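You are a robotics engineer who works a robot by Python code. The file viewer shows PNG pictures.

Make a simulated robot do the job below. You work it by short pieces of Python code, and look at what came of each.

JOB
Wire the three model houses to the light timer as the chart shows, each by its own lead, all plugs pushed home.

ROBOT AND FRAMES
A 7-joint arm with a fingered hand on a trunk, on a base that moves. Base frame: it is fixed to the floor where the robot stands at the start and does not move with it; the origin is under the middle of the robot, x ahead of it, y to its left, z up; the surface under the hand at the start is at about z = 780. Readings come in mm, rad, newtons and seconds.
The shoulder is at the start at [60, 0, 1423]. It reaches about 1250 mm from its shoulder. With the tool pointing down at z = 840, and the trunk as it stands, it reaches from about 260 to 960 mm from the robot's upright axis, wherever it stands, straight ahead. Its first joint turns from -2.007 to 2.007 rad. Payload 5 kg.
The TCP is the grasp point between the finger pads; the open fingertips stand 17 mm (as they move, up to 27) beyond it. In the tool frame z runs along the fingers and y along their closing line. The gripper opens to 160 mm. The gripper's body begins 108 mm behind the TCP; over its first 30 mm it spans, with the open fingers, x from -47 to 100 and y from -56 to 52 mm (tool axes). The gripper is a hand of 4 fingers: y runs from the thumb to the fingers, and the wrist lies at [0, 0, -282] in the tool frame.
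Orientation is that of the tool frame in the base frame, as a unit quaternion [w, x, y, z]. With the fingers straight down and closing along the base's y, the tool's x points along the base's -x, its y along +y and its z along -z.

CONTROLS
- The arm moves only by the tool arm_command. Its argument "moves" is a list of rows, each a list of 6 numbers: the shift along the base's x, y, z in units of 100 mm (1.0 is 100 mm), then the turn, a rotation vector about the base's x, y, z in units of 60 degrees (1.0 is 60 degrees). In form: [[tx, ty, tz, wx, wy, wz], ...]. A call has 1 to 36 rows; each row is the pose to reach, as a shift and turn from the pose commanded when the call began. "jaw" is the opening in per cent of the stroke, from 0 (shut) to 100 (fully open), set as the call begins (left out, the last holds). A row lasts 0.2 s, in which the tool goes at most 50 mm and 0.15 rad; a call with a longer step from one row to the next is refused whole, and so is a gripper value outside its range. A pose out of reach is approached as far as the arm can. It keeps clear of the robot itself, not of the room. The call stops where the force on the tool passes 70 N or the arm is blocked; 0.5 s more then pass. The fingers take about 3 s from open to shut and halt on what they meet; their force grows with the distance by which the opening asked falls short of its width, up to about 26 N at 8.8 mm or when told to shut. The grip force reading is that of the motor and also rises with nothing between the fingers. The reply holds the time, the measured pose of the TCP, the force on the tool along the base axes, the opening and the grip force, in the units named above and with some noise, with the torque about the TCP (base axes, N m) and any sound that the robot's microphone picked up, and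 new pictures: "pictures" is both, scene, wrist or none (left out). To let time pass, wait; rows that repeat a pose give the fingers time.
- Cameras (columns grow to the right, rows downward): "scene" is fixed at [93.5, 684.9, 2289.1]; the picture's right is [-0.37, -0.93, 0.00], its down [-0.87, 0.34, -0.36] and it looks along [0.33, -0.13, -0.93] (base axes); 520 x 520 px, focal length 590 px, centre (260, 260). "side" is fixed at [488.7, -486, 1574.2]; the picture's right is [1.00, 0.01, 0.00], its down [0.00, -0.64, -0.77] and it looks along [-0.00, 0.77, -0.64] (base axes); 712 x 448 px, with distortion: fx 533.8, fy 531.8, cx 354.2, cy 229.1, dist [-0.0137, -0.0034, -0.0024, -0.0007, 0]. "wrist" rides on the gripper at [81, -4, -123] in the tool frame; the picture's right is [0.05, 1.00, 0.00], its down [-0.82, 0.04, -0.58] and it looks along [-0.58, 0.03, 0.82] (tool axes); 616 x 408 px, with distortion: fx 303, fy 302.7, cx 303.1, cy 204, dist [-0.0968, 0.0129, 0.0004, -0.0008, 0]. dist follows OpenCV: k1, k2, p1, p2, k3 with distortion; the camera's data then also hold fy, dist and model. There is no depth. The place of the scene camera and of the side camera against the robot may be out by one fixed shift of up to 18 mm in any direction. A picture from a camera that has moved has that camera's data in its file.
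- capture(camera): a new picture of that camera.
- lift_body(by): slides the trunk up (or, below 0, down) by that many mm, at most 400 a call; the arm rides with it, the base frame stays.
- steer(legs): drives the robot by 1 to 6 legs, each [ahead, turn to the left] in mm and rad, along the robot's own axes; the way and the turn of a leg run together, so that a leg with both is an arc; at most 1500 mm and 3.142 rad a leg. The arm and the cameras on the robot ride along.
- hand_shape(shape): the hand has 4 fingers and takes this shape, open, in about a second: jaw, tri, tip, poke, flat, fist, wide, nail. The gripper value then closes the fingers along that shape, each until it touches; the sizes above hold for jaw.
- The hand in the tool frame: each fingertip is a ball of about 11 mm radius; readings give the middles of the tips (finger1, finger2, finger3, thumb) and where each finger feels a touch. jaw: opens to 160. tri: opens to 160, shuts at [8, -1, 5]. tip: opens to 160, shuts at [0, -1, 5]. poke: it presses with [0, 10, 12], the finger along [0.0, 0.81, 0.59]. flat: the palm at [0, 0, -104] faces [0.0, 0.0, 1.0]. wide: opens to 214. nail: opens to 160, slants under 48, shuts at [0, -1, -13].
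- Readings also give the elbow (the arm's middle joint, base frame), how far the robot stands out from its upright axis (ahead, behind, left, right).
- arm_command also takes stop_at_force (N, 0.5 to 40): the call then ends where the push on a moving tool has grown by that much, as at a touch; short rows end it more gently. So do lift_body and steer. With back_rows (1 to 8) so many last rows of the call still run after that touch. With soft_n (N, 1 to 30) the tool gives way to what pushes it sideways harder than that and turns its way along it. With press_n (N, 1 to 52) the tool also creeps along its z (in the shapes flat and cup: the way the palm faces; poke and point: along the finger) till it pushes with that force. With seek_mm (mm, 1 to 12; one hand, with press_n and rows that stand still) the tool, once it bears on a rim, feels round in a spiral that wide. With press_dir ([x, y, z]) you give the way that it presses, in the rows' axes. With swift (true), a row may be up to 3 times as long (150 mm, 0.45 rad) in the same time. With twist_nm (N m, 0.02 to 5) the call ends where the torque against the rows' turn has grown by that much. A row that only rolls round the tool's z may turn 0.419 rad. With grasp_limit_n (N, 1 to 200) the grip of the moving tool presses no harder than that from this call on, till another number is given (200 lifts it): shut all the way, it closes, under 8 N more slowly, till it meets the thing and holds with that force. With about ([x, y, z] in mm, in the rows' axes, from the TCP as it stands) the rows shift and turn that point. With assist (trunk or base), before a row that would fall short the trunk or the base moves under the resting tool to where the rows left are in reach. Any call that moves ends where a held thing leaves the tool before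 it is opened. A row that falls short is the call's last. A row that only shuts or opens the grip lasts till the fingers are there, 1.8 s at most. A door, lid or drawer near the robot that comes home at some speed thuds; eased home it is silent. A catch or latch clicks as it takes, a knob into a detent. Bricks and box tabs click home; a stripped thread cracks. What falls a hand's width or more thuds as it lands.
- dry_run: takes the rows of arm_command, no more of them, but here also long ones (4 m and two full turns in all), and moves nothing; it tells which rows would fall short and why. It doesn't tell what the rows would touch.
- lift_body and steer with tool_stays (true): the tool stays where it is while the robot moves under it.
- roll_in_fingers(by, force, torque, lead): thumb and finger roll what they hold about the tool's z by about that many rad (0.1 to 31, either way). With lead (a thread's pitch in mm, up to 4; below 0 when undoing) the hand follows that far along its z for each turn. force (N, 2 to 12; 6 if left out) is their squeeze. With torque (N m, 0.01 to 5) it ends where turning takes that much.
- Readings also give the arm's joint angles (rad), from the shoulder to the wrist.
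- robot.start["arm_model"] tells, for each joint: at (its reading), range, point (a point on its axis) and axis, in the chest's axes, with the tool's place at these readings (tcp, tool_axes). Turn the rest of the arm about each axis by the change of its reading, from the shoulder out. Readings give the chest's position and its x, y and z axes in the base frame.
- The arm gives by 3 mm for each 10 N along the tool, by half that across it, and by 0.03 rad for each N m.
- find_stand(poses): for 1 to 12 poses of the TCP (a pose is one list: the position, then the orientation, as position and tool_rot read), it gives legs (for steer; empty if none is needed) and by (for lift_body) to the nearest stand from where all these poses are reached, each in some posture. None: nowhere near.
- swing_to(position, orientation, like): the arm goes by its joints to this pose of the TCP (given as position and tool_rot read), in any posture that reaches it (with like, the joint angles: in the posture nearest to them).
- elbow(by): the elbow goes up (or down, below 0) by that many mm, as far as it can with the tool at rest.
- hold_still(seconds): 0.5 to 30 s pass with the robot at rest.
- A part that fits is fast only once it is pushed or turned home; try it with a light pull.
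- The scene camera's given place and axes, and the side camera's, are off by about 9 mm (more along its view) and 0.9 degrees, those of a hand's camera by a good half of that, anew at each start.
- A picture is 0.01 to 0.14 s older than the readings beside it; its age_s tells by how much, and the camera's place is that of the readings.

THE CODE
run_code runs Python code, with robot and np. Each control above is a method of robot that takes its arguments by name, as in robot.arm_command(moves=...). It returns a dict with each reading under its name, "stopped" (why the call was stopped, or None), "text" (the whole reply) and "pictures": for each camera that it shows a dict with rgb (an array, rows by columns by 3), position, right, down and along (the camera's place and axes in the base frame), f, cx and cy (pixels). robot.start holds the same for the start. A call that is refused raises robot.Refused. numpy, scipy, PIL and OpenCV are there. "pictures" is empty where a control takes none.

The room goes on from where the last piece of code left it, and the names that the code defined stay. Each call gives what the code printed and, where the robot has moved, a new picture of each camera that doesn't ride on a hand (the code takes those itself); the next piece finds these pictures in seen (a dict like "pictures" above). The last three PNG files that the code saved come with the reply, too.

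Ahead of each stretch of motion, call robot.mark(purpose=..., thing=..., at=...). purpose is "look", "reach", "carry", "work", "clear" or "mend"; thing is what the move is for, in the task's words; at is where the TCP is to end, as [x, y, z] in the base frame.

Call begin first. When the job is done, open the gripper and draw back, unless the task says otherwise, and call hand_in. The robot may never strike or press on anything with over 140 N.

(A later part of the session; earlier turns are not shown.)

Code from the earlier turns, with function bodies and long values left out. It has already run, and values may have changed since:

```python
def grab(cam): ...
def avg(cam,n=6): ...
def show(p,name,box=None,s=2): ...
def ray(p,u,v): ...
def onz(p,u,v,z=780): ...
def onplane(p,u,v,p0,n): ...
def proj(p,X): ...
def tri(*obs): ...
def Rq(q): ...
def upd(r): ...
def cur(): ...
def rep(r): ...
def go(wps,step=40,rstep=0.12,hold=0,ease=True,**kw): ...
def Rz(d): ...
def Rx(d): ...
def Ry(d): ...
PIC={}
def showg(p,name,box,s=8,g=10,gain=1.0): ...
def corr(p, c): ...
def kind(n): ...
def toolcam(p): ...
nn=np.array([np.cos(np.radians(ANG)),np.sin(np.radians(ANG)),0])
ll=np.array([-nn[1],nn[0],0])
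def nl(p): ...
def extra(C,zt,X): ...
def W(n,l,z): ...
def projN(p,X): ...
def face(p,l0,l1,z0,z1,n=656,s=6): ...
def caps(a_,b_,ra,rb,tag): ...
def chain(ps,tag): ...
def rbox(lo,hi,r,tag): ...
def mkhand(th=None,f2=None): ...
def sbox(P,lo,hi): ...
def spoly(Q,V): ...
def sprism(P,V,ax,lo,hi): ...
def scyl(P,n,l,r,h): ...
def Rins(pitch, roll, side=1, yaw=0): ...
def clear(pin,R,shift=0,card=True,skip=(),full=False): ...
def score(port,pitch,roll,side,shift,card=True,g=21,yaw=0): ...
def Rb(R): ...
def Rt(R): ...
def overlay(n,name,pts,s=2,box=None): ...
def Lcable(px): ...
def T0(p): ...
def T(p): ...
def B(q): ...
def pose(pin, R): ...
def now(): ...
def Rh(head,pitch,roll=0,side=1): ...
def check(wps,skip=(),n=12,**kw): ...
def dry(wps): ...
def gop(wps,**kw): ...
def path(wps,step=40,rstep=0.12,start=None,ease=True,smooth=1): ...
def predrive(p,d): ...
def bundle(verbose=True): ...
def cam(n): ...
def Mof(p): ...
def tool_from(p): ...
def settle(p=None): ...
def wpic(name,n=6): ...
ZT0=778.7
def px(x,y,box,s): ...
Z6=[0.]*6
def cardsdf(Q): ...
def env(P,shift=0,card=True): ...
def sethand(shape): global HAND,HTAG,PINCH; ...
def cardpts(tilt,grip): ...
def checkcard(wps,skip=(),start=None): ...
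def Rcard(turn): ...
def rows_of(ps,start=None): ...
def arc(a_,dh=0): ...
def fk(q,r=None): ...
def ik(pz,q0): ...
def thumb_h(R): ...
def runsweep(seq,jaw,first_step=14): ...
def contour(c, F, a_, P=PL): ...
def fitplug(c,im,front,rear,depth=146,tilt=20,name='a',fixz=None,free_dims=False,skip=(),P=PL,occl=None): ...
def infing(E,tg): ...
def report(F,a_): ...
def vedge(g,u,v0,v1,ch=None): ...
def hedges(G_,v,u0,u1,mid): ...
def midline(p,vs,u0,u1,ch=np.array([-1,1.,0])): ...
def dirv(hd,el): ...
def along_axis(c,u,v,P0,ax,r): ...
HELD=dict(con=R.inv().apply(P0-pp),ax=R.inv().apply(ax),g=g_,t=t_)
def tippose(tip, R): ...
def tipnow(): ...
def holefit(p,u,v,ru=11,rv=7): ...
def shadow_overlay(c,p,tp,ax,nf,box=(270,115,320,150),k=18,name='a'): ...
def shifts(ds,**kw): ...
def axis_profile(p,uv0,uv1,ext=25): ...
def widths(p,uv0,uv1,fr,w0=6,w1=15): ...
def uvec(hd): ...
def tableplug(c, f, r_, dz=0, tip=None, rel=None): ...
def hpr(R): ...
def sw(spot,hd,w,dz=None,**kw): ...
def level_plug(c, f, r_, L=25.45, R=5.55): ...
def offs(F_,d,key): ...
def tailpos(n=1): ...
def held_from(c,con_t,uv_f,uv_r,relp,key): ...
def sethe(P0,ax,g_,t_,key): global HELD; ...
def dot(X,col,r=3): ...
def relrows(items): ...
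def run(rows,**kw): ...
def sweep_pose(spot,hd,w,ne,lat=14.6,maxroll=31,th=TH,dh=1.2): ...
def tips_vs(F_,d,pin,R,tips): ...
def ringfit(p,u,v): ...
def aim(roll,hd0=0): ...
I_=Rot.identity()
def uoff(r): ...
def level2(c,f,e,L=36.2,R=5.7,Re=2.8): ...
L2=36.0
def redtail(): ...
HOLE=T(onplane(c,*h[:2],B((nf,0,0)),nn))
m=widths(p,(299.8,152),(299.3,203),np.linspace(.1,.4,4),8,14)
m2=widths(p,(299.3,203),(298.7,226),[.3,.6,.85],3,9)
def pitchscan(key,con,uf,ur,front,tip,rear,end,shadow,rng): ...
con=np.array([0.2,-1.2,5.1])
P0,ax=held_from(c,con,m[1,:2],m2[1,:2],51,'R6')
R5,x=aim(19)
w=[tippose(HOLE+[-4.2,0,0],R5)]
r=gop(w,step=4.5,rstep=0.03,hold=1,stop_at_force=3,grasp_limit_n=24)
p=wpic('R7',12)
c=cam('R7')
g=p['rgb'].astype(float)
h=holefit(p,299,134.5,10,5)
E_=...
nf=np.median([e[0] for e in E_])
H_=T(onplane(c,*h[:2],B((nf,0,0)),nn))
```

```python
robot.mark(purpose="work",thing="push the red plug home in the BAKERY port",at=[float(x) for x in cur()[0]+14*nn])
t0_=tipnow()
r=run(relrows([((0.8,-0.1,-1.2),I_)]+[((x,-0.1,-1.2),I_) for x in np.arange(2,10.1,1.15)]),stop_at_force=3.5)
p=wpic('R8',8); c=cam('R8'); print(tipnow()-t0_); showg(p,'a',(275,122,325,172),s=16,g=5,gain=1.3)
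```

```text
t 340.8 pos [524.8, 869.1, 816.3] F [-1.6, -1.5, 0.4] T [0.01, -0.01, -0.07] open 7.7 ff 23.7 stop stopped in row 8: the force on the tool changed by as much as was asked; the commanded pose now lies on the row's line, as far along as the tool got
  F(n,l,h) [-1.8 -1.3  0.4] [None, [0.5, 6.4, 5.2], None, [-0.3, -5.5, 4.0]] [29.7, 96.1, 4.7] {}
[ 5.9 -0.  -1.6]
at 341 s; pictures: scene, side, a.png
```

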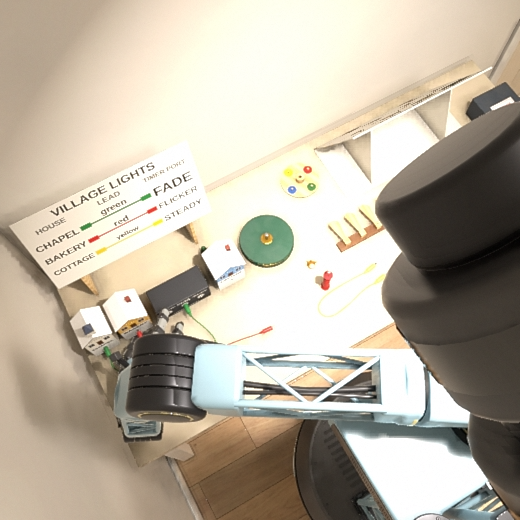

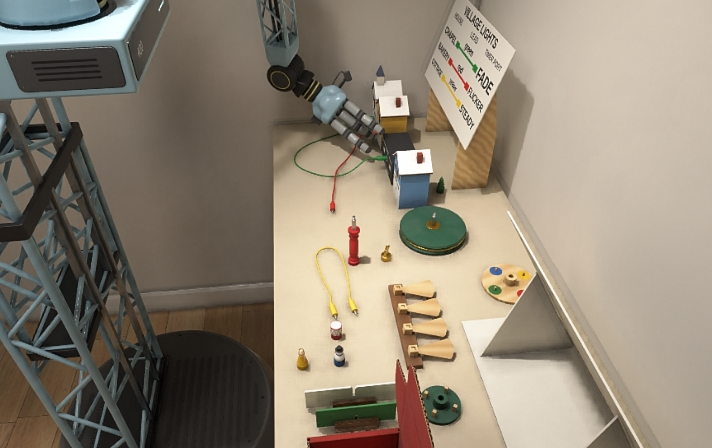

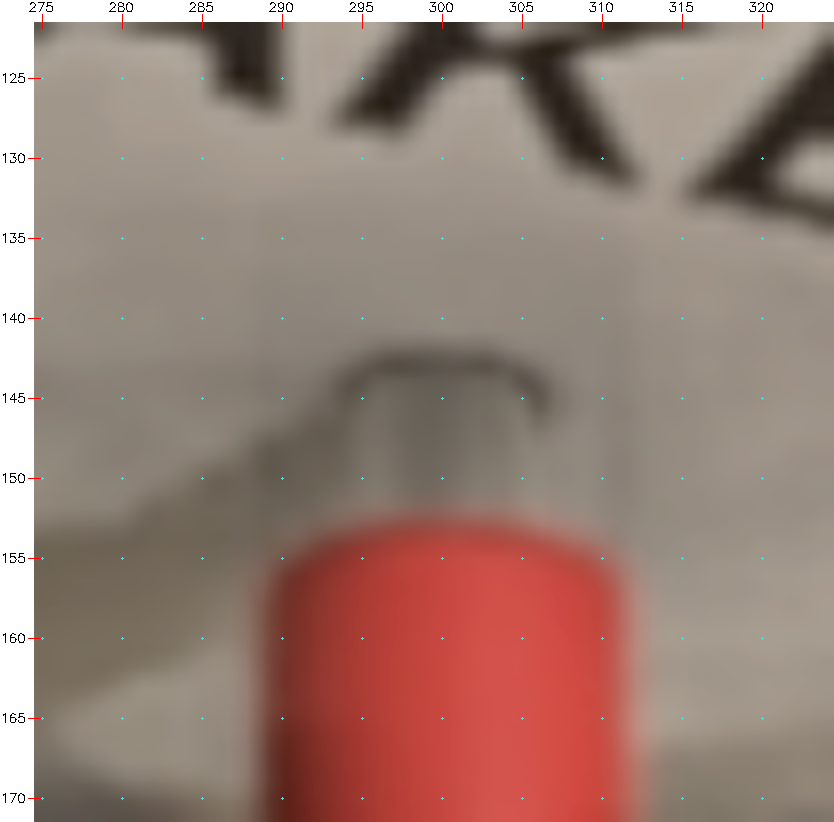

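```python
upv=np.array([0,np.sin(np.radians(19)),np.cos(np.radians(19))])
r=run(relrows([(np.array([x,0,0])+0.04*x*upv,I_) for x in np.arange(1.6,21,1.6)]),stop_at_force=18.5); print(uoff(r) if r.get('touch') else None)
p=wpic('R9',6); print(tipnow()-t0_); showg(p,'a',(265,115,345,235),s=8,g=10,gain=1.3)
if r.get('heard')=='snap':
    robot.mark(purpose="work",thing="light pull on the red plug in the BAKERY port",at=[float(x) for x in cur()[0]-1*nn])
    r=run(relrows([((-x_,0,0),I_) for x_ in (1.2,2.4,3.3,3.8,3.8,3.8,3.8)]),stop_at_force=9)
    p=wpic('R10',6); showg(p,'b',(265,115,345,235),s=8,g=10,gain=1.3)
```

```text
t 343.9 pos [532.4, 868.9, 816.0] F [-6.1, 0.2, 3.0] T [-0.03, 0.0, -0.01] open 9.1 ff 23.5 stop stopped in row 13: the force on the tool changed by as much as was asked; the commanded pose now lies on the row's line, as far along as the tool got
  F(n,l,h) [-6.  1.  3.] [None, [-0.2, 5.4, 4.5], None, [0.1, -5.8, 2.5]] [29.7, 96.1, 4.7] {'heard': 'snap'}
0.1
[14.4  0.6 -1.8]
t 345.4 pos [532.0, 870.7, 816.9] F [1.1, 1.4, 0.8] T [-0.03, -0.01, -0.01] open 8.8 ff 24.2 stop None
  F(n,l,h) [2.1 1.4 1.4] [None, [-0.2, 5.9, 4.2], None, [0.0, -5.8, 3.7]] [29.7, 96.1, 4.7] {}
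at 345 s; pictures: scene, side, a.png, b.png
```

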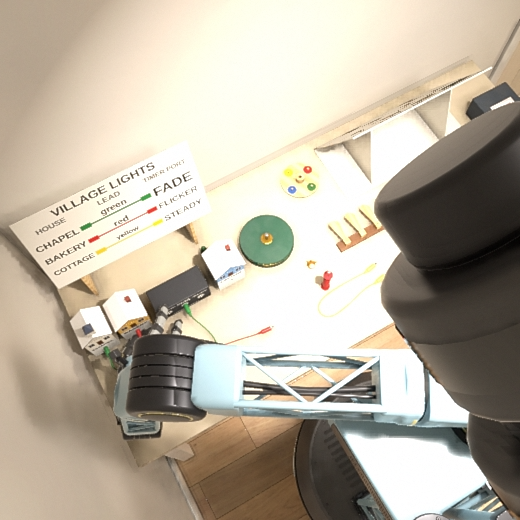

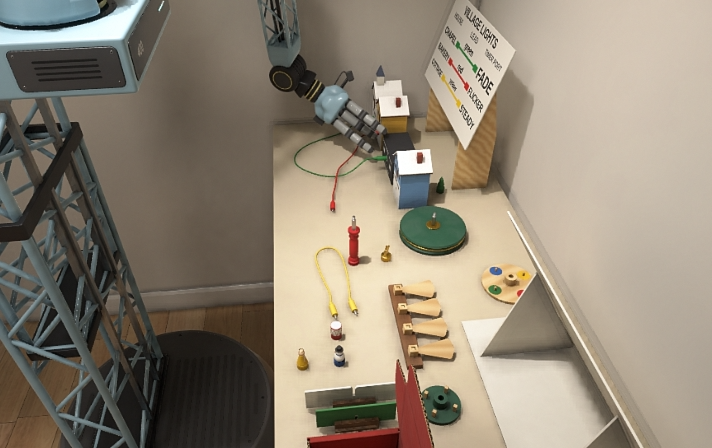

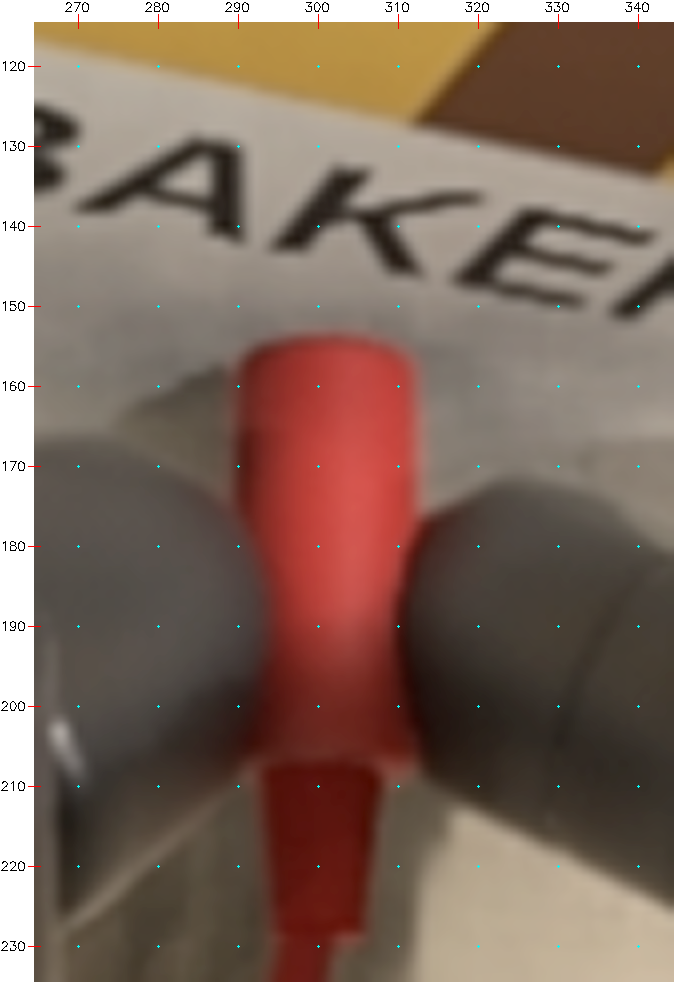

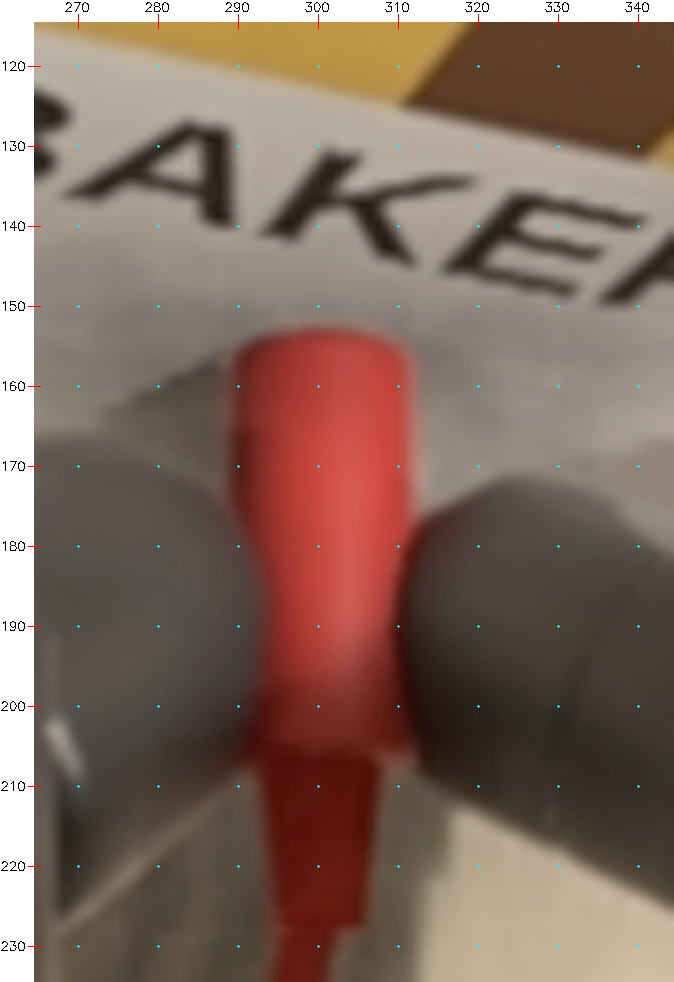

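```python
PIC['D10']=avg('side',6); PIC['S10']=avg('scene',6); showg(PIC['D10'],'a',(290,140,390,225),s=10,g=10); showg(PIC['S10'],'b',(215,305,290,355),s=12,g=10)
```

```text
at 345 s; pictures: a.png, b.png
```

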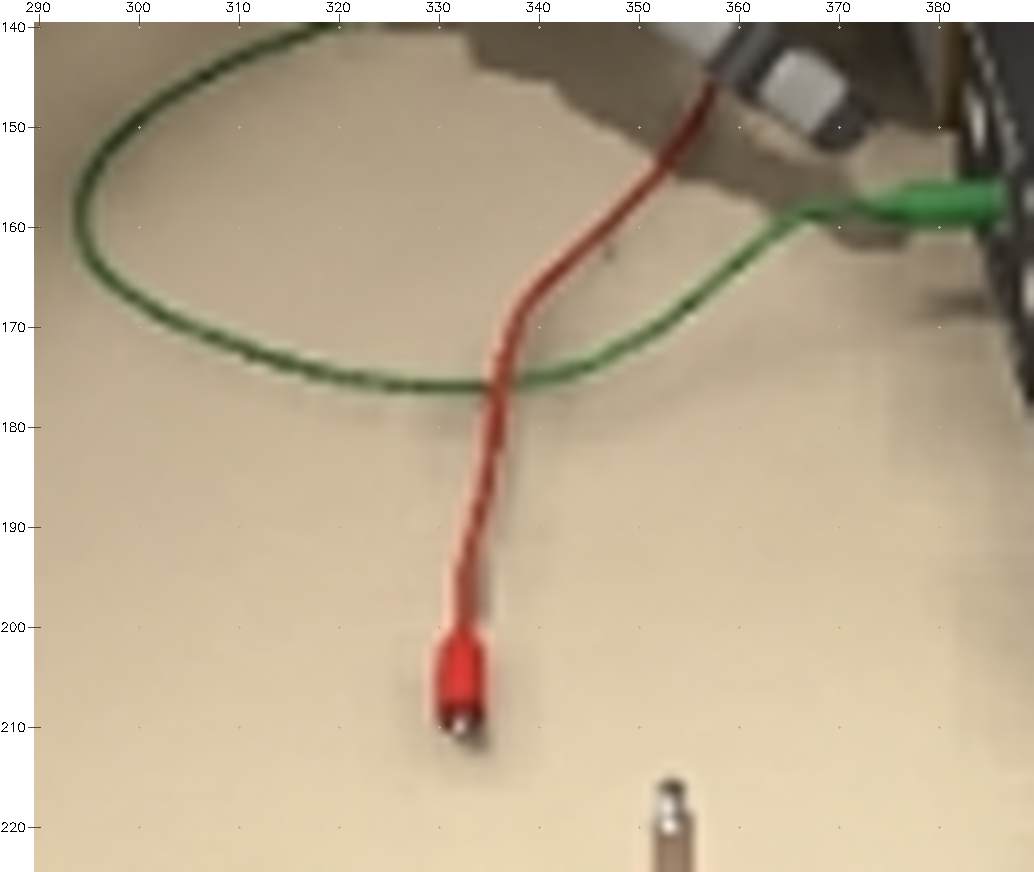

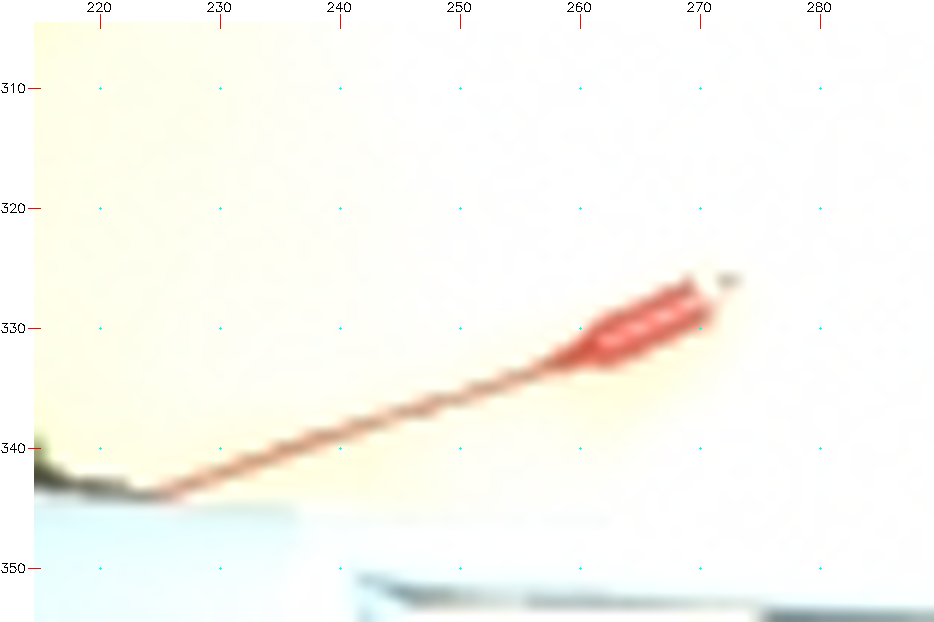

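```python
a,b=[T(onz(cam('S10'),*uv,ZT0+5.7)) for uv in[(261.3,331.3),(270,327.5)]]; a2,b2=[T(onz(cam('D10'),*uv,ZT0+5.7)) for uv in[(332.3,202.5),(332.2,209)]]; print(a,b,a2,b2)
sp=(a+a2)/2*0.65+(b+b2)/2*0.35; hd0=np.degrees(np.arctan2(*(b-a)[[1,0]]))%360; print(sp,hd0,np.linalg.norm(sp+[0,18,0]-[623,793.5,33]))
pin,R=now()
wR=[(pin+[-26,8,36],Rh(357,50,17)),((545,690,135),Rh(320,40,8)),((sp[0]+2,sp[1]+30,95),Rh(272,25,3)),((sp[0],sp[1],48),Rh(265,22,3))]
print(check(wR[1:],start=pose(*wR[0])),dry(wR+[((sp[0],sp[1],16),Rh(265,22,3)),((420,575,16),Rh(265,22,3)),((368,655,16),Rh(285,22,3)),((360,658,6),Rh(265,50,-31))]))
robot.mark(purpose='clear',thing='red plug in the BAKERY port',at=[float(v) for v in pose(*wR[0])[0]])
ps=[pose(pin+[0.8,0,0],R)]*2+path([pose(pin+[-5,3.5,11],R),pose(*wR[0])],step=14,start=cur(),ease=False)
r=run(rows_of(ps),jaw=13,stop_at_force=10)
if not r['stopped'] and check(wR[1:])[0][0]>15:
    robot.mark(purpose='reach',thing='red lead, second plug',at=[float(v) for v in pose((sp[0],sp[1],16),Rh(265,22,3))[0]])
    r=gop(wR[1:],step=34,hold=1); print(r['joint angles'])
    p=wpic('T1',6); print(now()[0]); show(p,'w',s=2); showg(p,'a',(235,135,375,285),7)
```

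```text
[503.7 519.3   5.7] [501.3 494.6   5.7] [503.4 516.8   5.7] [500.9 490.7   5.7]
[502.7 509.2   5.7] 264.3820596202654 293.51609569098156
((33.2, 'bak', 'thumb'), [612.0, 795.0, 74.0]) every row is in reach
fingertips at the last pose, as now bent (base frame): [[178.0, 676.0, 756.0], [260.0, 698.0, 778.0], [201.0, 715.0, 716.0], [283.0, 701.0, 794.0]]
t 349.0 pos [504.5, 873.2, 853.0] F [0.1, -1.0, 0.1] T [0.0, 0.04, 0.0] open 18.9 ff 0.1 stop None
  F(n,l,h) [-0.  -1.   0.1] None [30.3, 123.6, -14.9] {}
t 353.0 pos [433.2, 571.1, 830.8] F [1.0, 0.3, -0.3] T [0.02, 0.01, 0.02] open 19.0 ff 0.0 stop None
  pinch [502.7 509.4  47.2]
[-0.454, 1.236, 0.164, 1.929, -1.051, 0.503, -1.468]
[500.6 509.5  46.4]
at 353 s; pictures: scene, side, w.png, a.png
```

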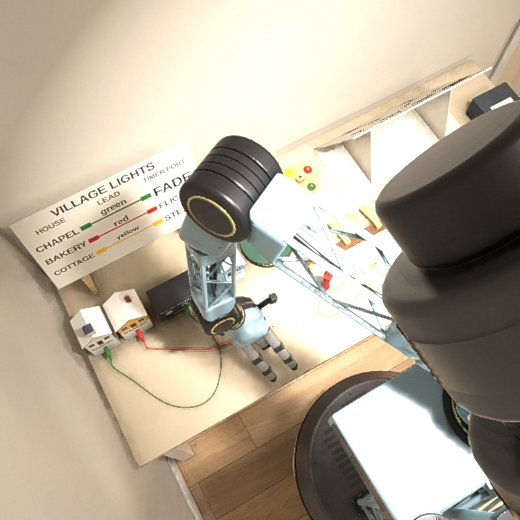

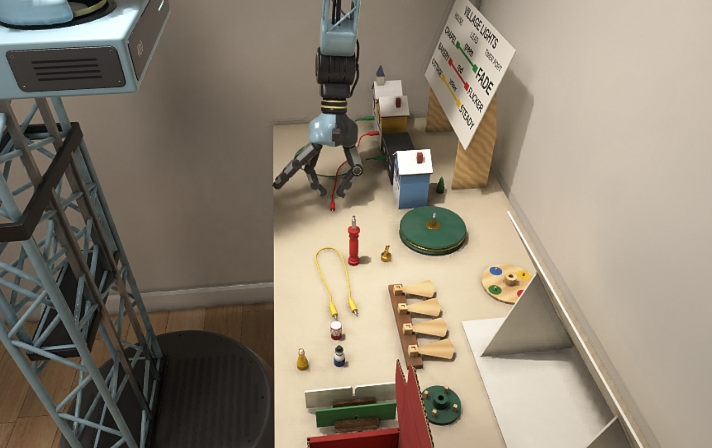

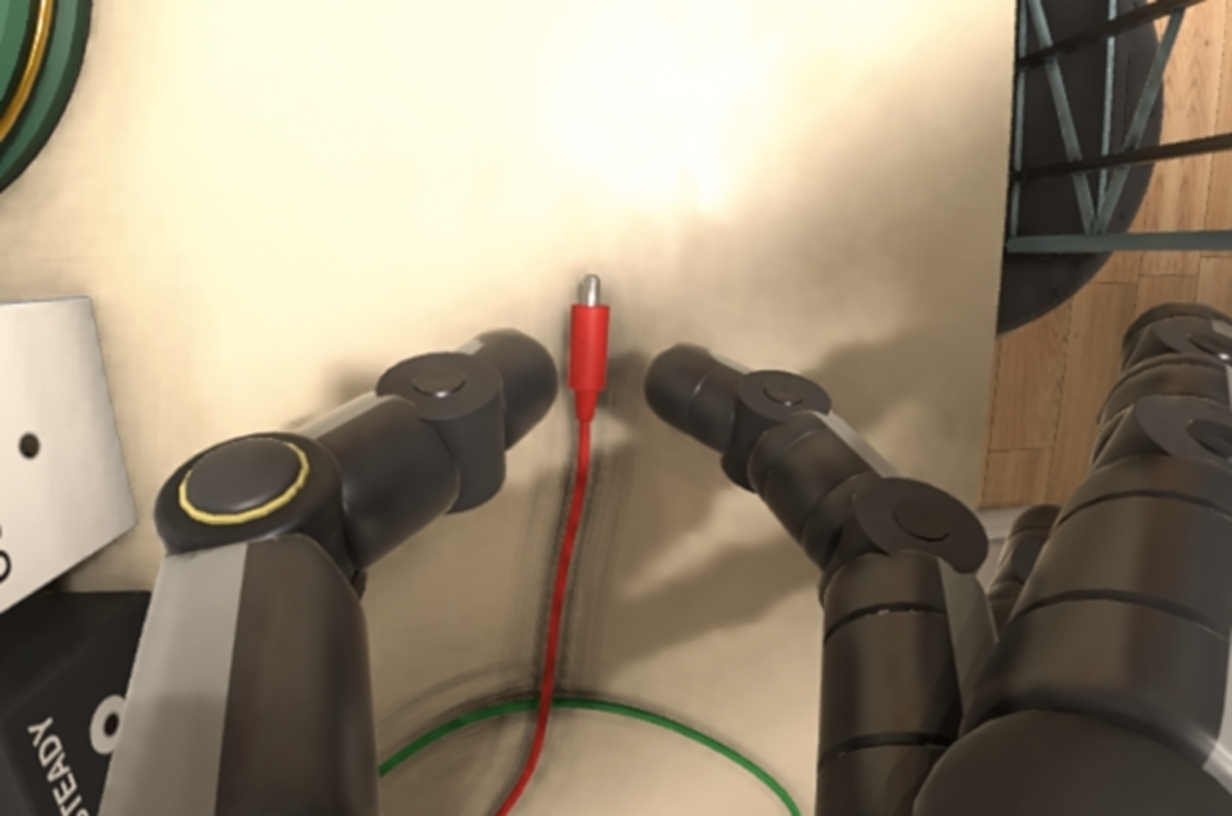

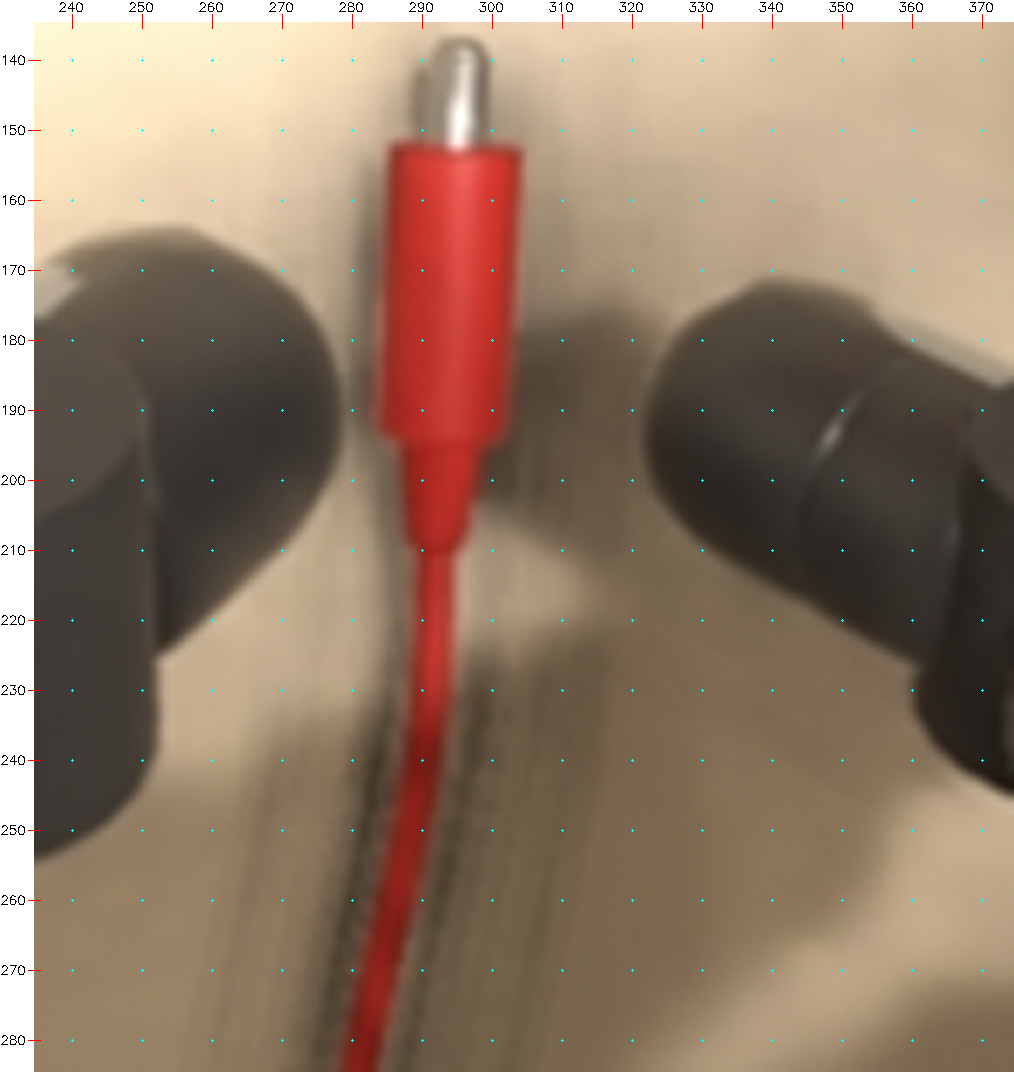

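```python
c=cam('T1'); F_,d=level2(c,(295,152.6),(292,210),L2); offs(F_,d,'T1'); F2,_,Lm,hd0=tableplug(c,(295,152.6),(292.7,195),0); print(F2,Lm,hd0)
sp=F2-14*d; A=np.array([592,785.]); r0=np.linalg.norm(sp[:2]-A); a0=np.degrees(np.arctan2(*(sp[:2]-A)[[1,0]]))%360; print(sp,r0,a0)
HC=15.8
def arcpt(a,r_): return np.r_[A+r_*np.array([np.cos(np.radians(a)),np.sin(np.radians(a))]),HC]
Rc0=Rh(hd0,13,0); print(clear(np.r_[sp[:2],HC],Rc0,full=True)[:3])
ps=path([pose(np.r_[sp[:2],HC],Rc0)],step=7,rstep=0.04); ps+=[ps[-1]]
r=run(rows_of(ps),stop_at_force=5)
r=run([Z6]*2,jaw=3.5,grasp_limit_n=1); print(r['fingertips'])
p=wpic('T2',4); print(now()[0]); showg(p,'a',(225,115,385,265),6)
```

```text
T1 front [500.2 492.9   3. ] hd 264.5 g 16.5 up -43.4 y -3.4 off(table) [  1.1  -0.1 -43.5]
[500.3 492.8   5.6] 25.43 264.4
[501.6 506.7   5.6] 292.5973091319253 252.0061704179105
[(3.0, 'table', 'thumb'), (87.9, 'cot', 'thumb'), (110.9, 'timer', 'thumb')]
t 354.8 pos [435.4, 568.1, 801.2] F [-0.6, 0.6, 0.4] T [-0.04, 0.02, -0.02] open 19.0 ff 0.1 stop None
  F(n,l,h) [-0.5  0.7  0.4] None [30.3, 123.6, -14.9] {}
t 356.1 pos [435.5, 568.3, 801.4] F [-0.2, 0.1, -1.0] T [0.01, -0.04, -0.03] open 8.1 ff 1.5 stop None
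  F(n,l,h) [ 0.1 -0.  -0.2] None [29.9, 120.9, -10.6] {}
[[29.9, 120.9, -10.6], [-0.2, 13.2, 6.2], [-30.3, 120.9, -11.5], [-0.3, -15.9, 3.4]]
[500.8 507.5  16.8]
at 357 s; pictures: scene, side, a.png
```

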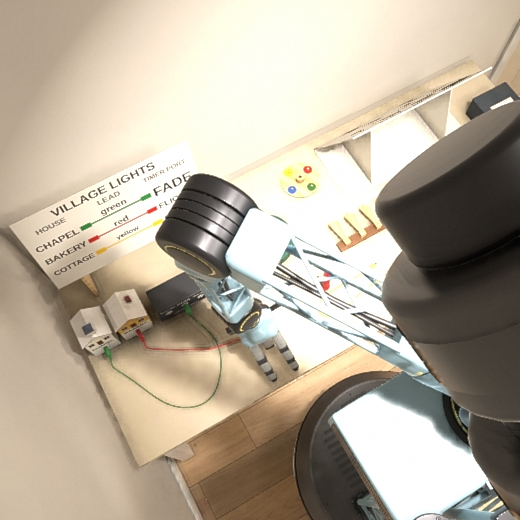

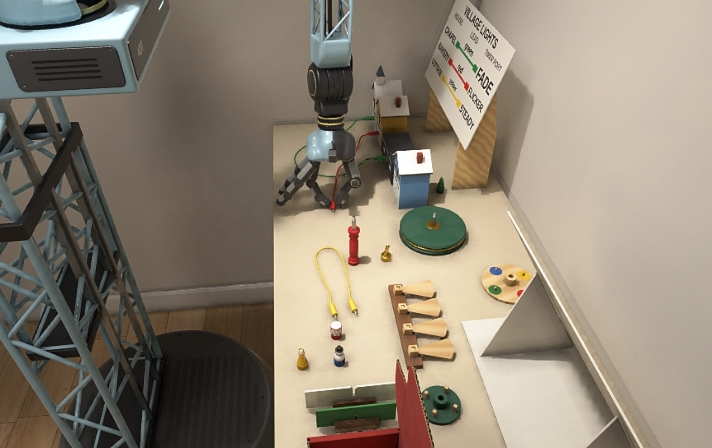

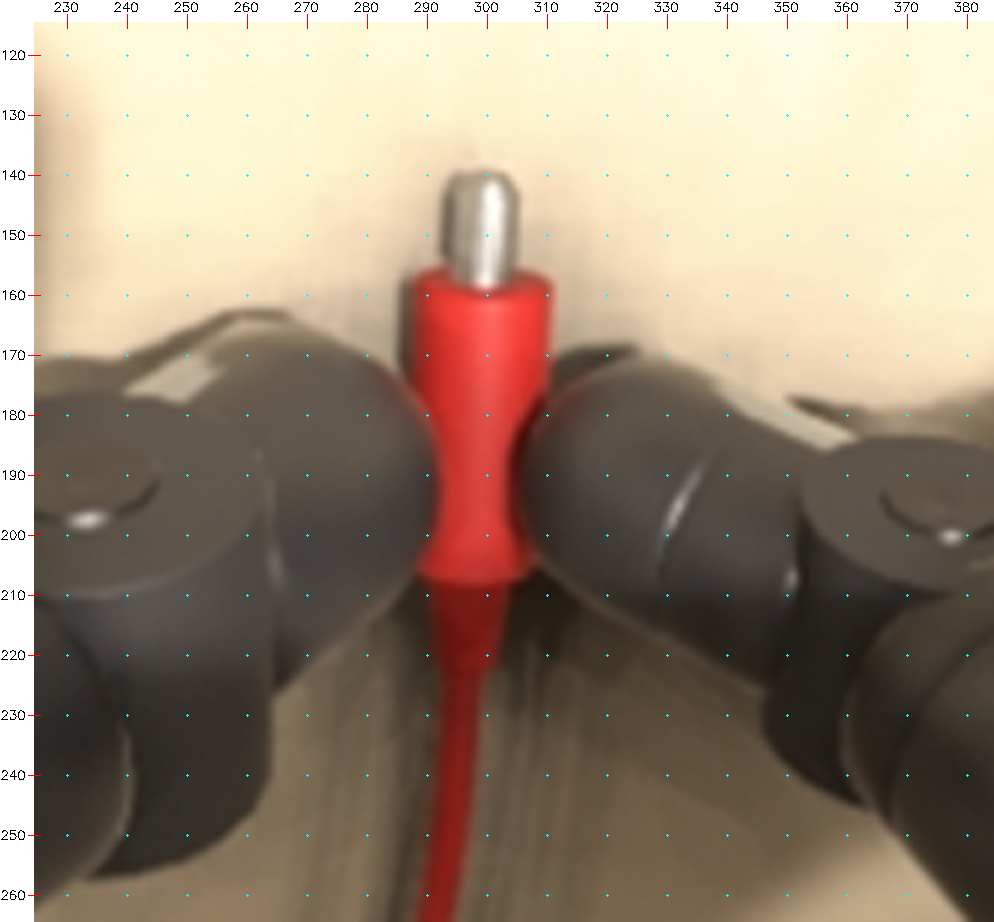

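```python
robot.mark(purpose='carry',thing='red lead, second plug, slide it to the table edge to get hold of it',at=[float(v) for v in pose((368,612,16),Rh(285,13,0))[0]])
pin,R=now(); HC=16.3
w=[(arcpt(a,r0-(a0-a)*0.22),Rh(hd0+(a0-a)*0.25,13,0)) for a in np.linspace(a0-2,a0-16,5)]; print([x[0] for x in w])
ps=path([pose(*x) for x in w],step=10,rstep=0.05); ps+=[ps[-1]]
r=run(rows_of(ps))
p=wpic('T3',4); print(now()[0]); show(p,'w')
```

```text
[array([492.1, 510.5,  16.3]), array([475.8, 517.8,  16.3]), array([460.1, 526. ,  16.3]), array([444.9, 535.2,  16.3]), array([430.4, 545.3,  16.3])]
t 358.9 pos [360.4, 595.5, 801.5] F [0.2, -0.4, -0.4] T [-0.01, -0.03, 0.0] open 8.0 ff 1.7 stop None
  F(n,l,h) [ 0.1 -0.4 -0.4] None [30.3, 120.3, -10.0] {}
[431.3 544.2  17.3]
at 359 s; pictures: scene, side, w.png
```

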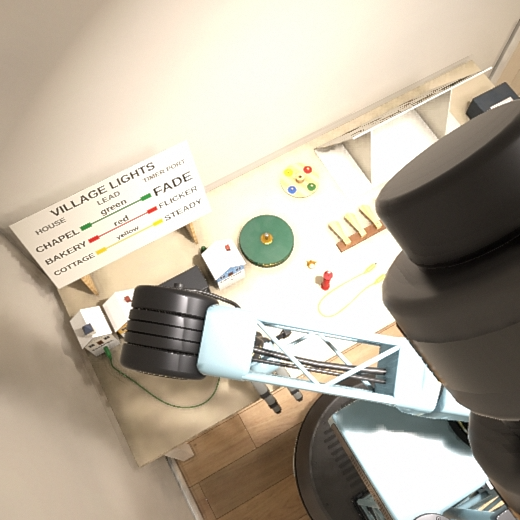

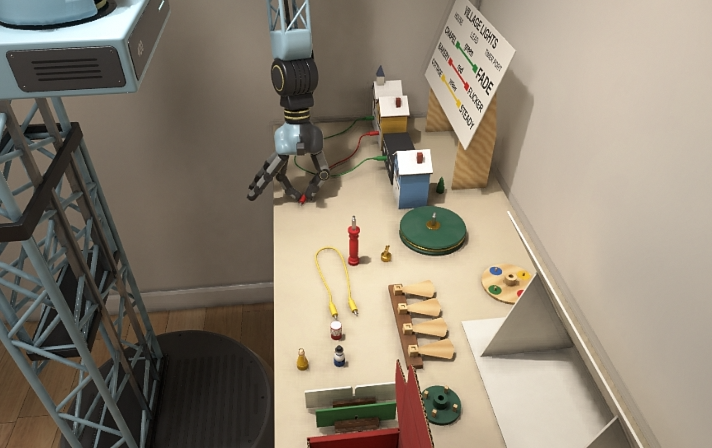

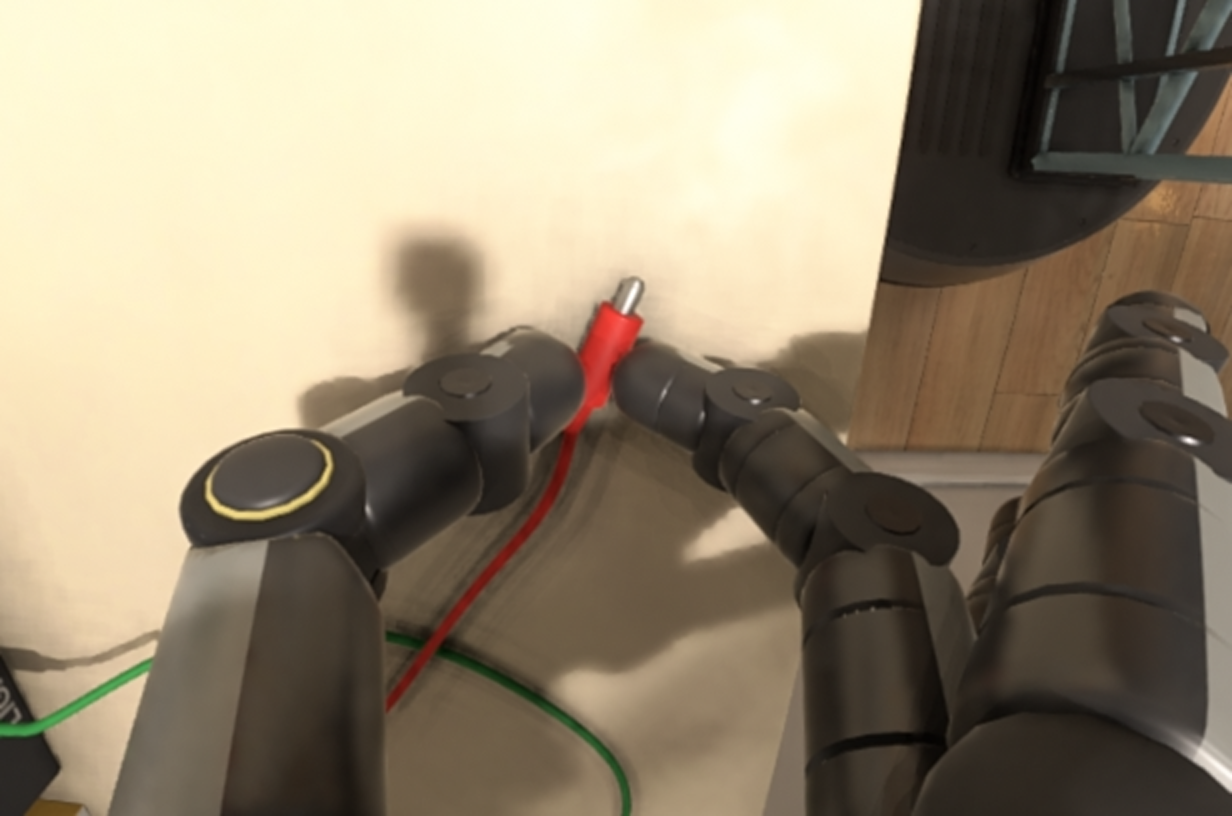

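```python
a1=a0-16; r1=r0-16*0.22+1; aE=180+np.degrees(np.arccos((A[0]-371)/(r1-3))); print(aE)
w=[(arcpt(a1+(aE-a1)*s,r1-3*s),Rh(hd0+4+(292-hd0-4)*s,13,0)) for s in np.linspace(0.15,1,6)]; print([x[0] for x in w],check(w))
HCs=now()[0][2]
ps=path([pose(x[0]+[0,0,0.4],x[1]) for x in w],step=9,rstep=0.05); ps+=[ps[-1]]
r=run(rows_of(ps))
p=wpic('T4',4); print(now()[0],hpr(now()[1])); show(p,'w'); showg(p,'a',(225,115,385,265),6)
```

```text
219.6616012193083
[array([419.9, 552. ,  16.3]), array([409.2, 561. ,  16.3]), array([398.9, 570.5,  16.3]), array([389.1, 580.5,  16.3]), array([379.8, 590.9,  16.3]), array([371. , 601.8,  16.3])] ((3.5, 'table', 'thumb'), [371.0, 602.0, 16.0])
t 361.6 pos [291.1, 644.7, 800.8] F [0.0, 0.0, -0.1] T [0.01, -0.05, -0.02] open 7.5 ff 1.0 stop None
  F(n,l,h) [ 0.   0.  -0.1] [None, [1.7, 6.2, 11.7], None, [-5.0, -8.4, 9.5]] [30.3, 120.3, -10.0] {}
[370.8 602.   16.1] [291.9  13.    0. ]
at 362 s; pictures: scene, side, w.png, a.png
```

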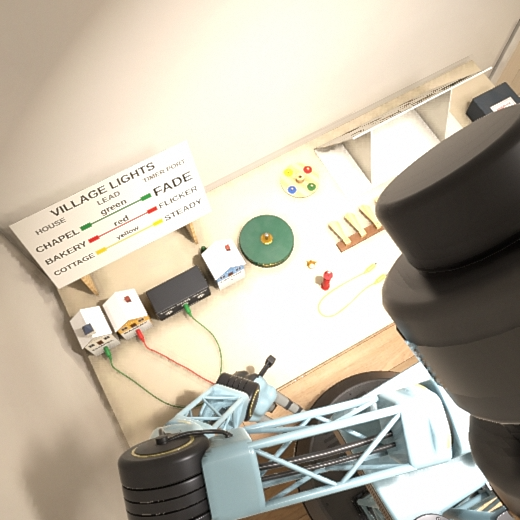

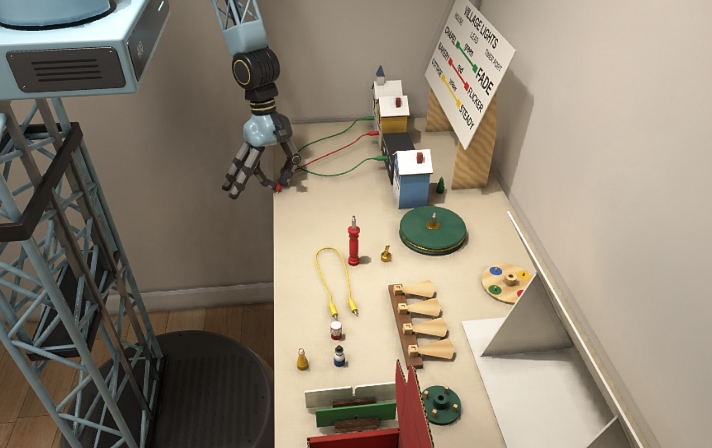

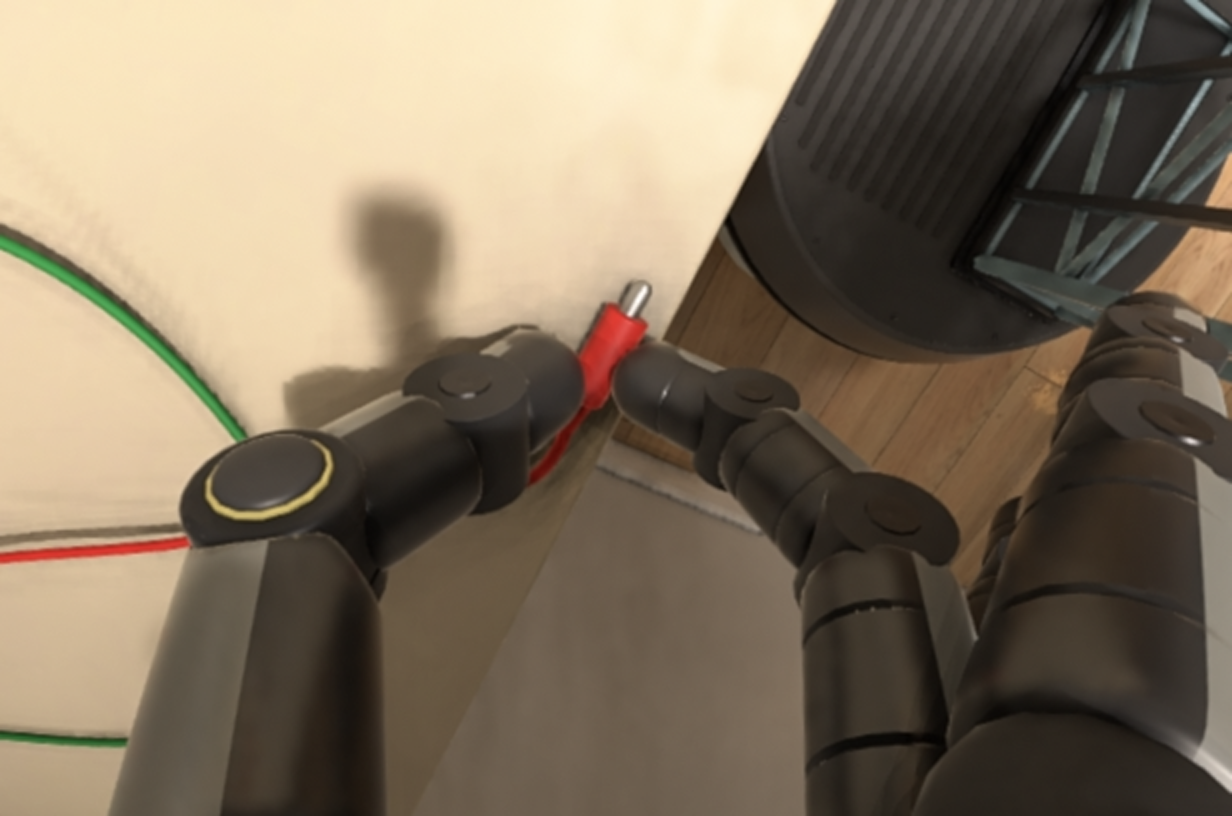

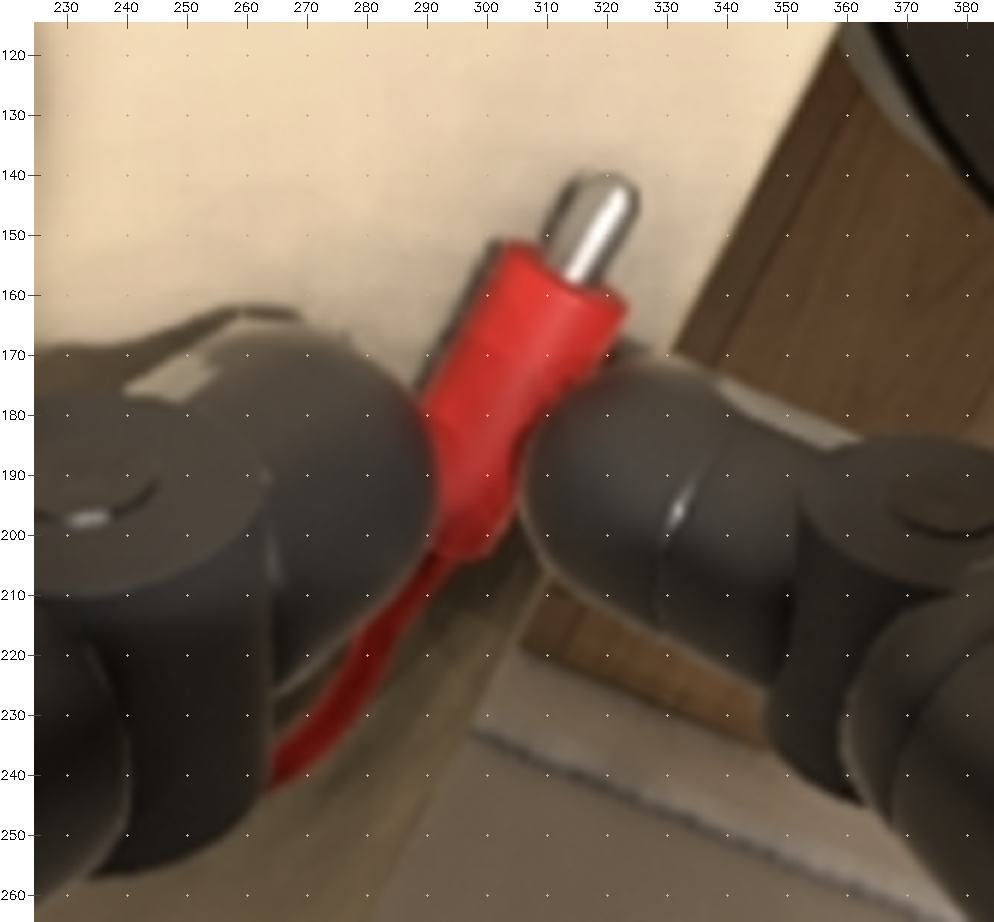

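```python
pin,R=now(); w=[(pin+[0,0.5,0.8],Rh(288,17,0)),(pin+[0,3,1.2],Rh(275,32,-1)),(pin+[-0.5,4.5,0.3],Rh(264,47,-3))]
robot.mark(purpose='reach',thing='red lead, second plug',at=[float(v) for v in pose((360.5,606,6.5),Rh(258,48,-31))[0]])
print(check(w),dry(w+[((360.5,606,6.5),Rh(258,48,-31))]))
ps=[cur()]+path([pose(*x) for x in w],step=4,rstep=0.09); ps+=[ps[-1]]
r=run(rows_of(ps),jaw=10,grasp_limit_n=14); print(r['joint angles'],T(np.array(r['elbow'])))
p=wpic('T5',4); print(now()[0],hpr(now()[1])); show(p,'w'); showg(p,'a',(225,115,385,265),6)
```

```text
((3.6, 'table', 'thumb'), [371.0, 602.0, 16.0]) every row is in reach
fingertips at the last pose, as now bent (base frame): [[162.0, 648.0, 751.0], [271.0, 648.0, 778.0], [187.0, 687.0, 714.0], [295.0, 647.0, 794.0]]
t 365.1 pos [290.4, 652.9, 799.0] F [-0.3, -0.1, -0.4] T [-0.06, -0.02, -0.03] open 17.2 ff 0.1 stop None
  F(n,l,h) [-0.3 -0.1 -0.4] None [30.2, 124.5, -14.4] {}
[-0.897, 1.449, 0.171, 1.628, -0.665, 0.977, -1.375] [401.9 711.8 661.9]
[369.9 606.9  14.3] [263.9  47.2  -3. ]
at 365 s; pictures: scene, side, w.png, a.png
```

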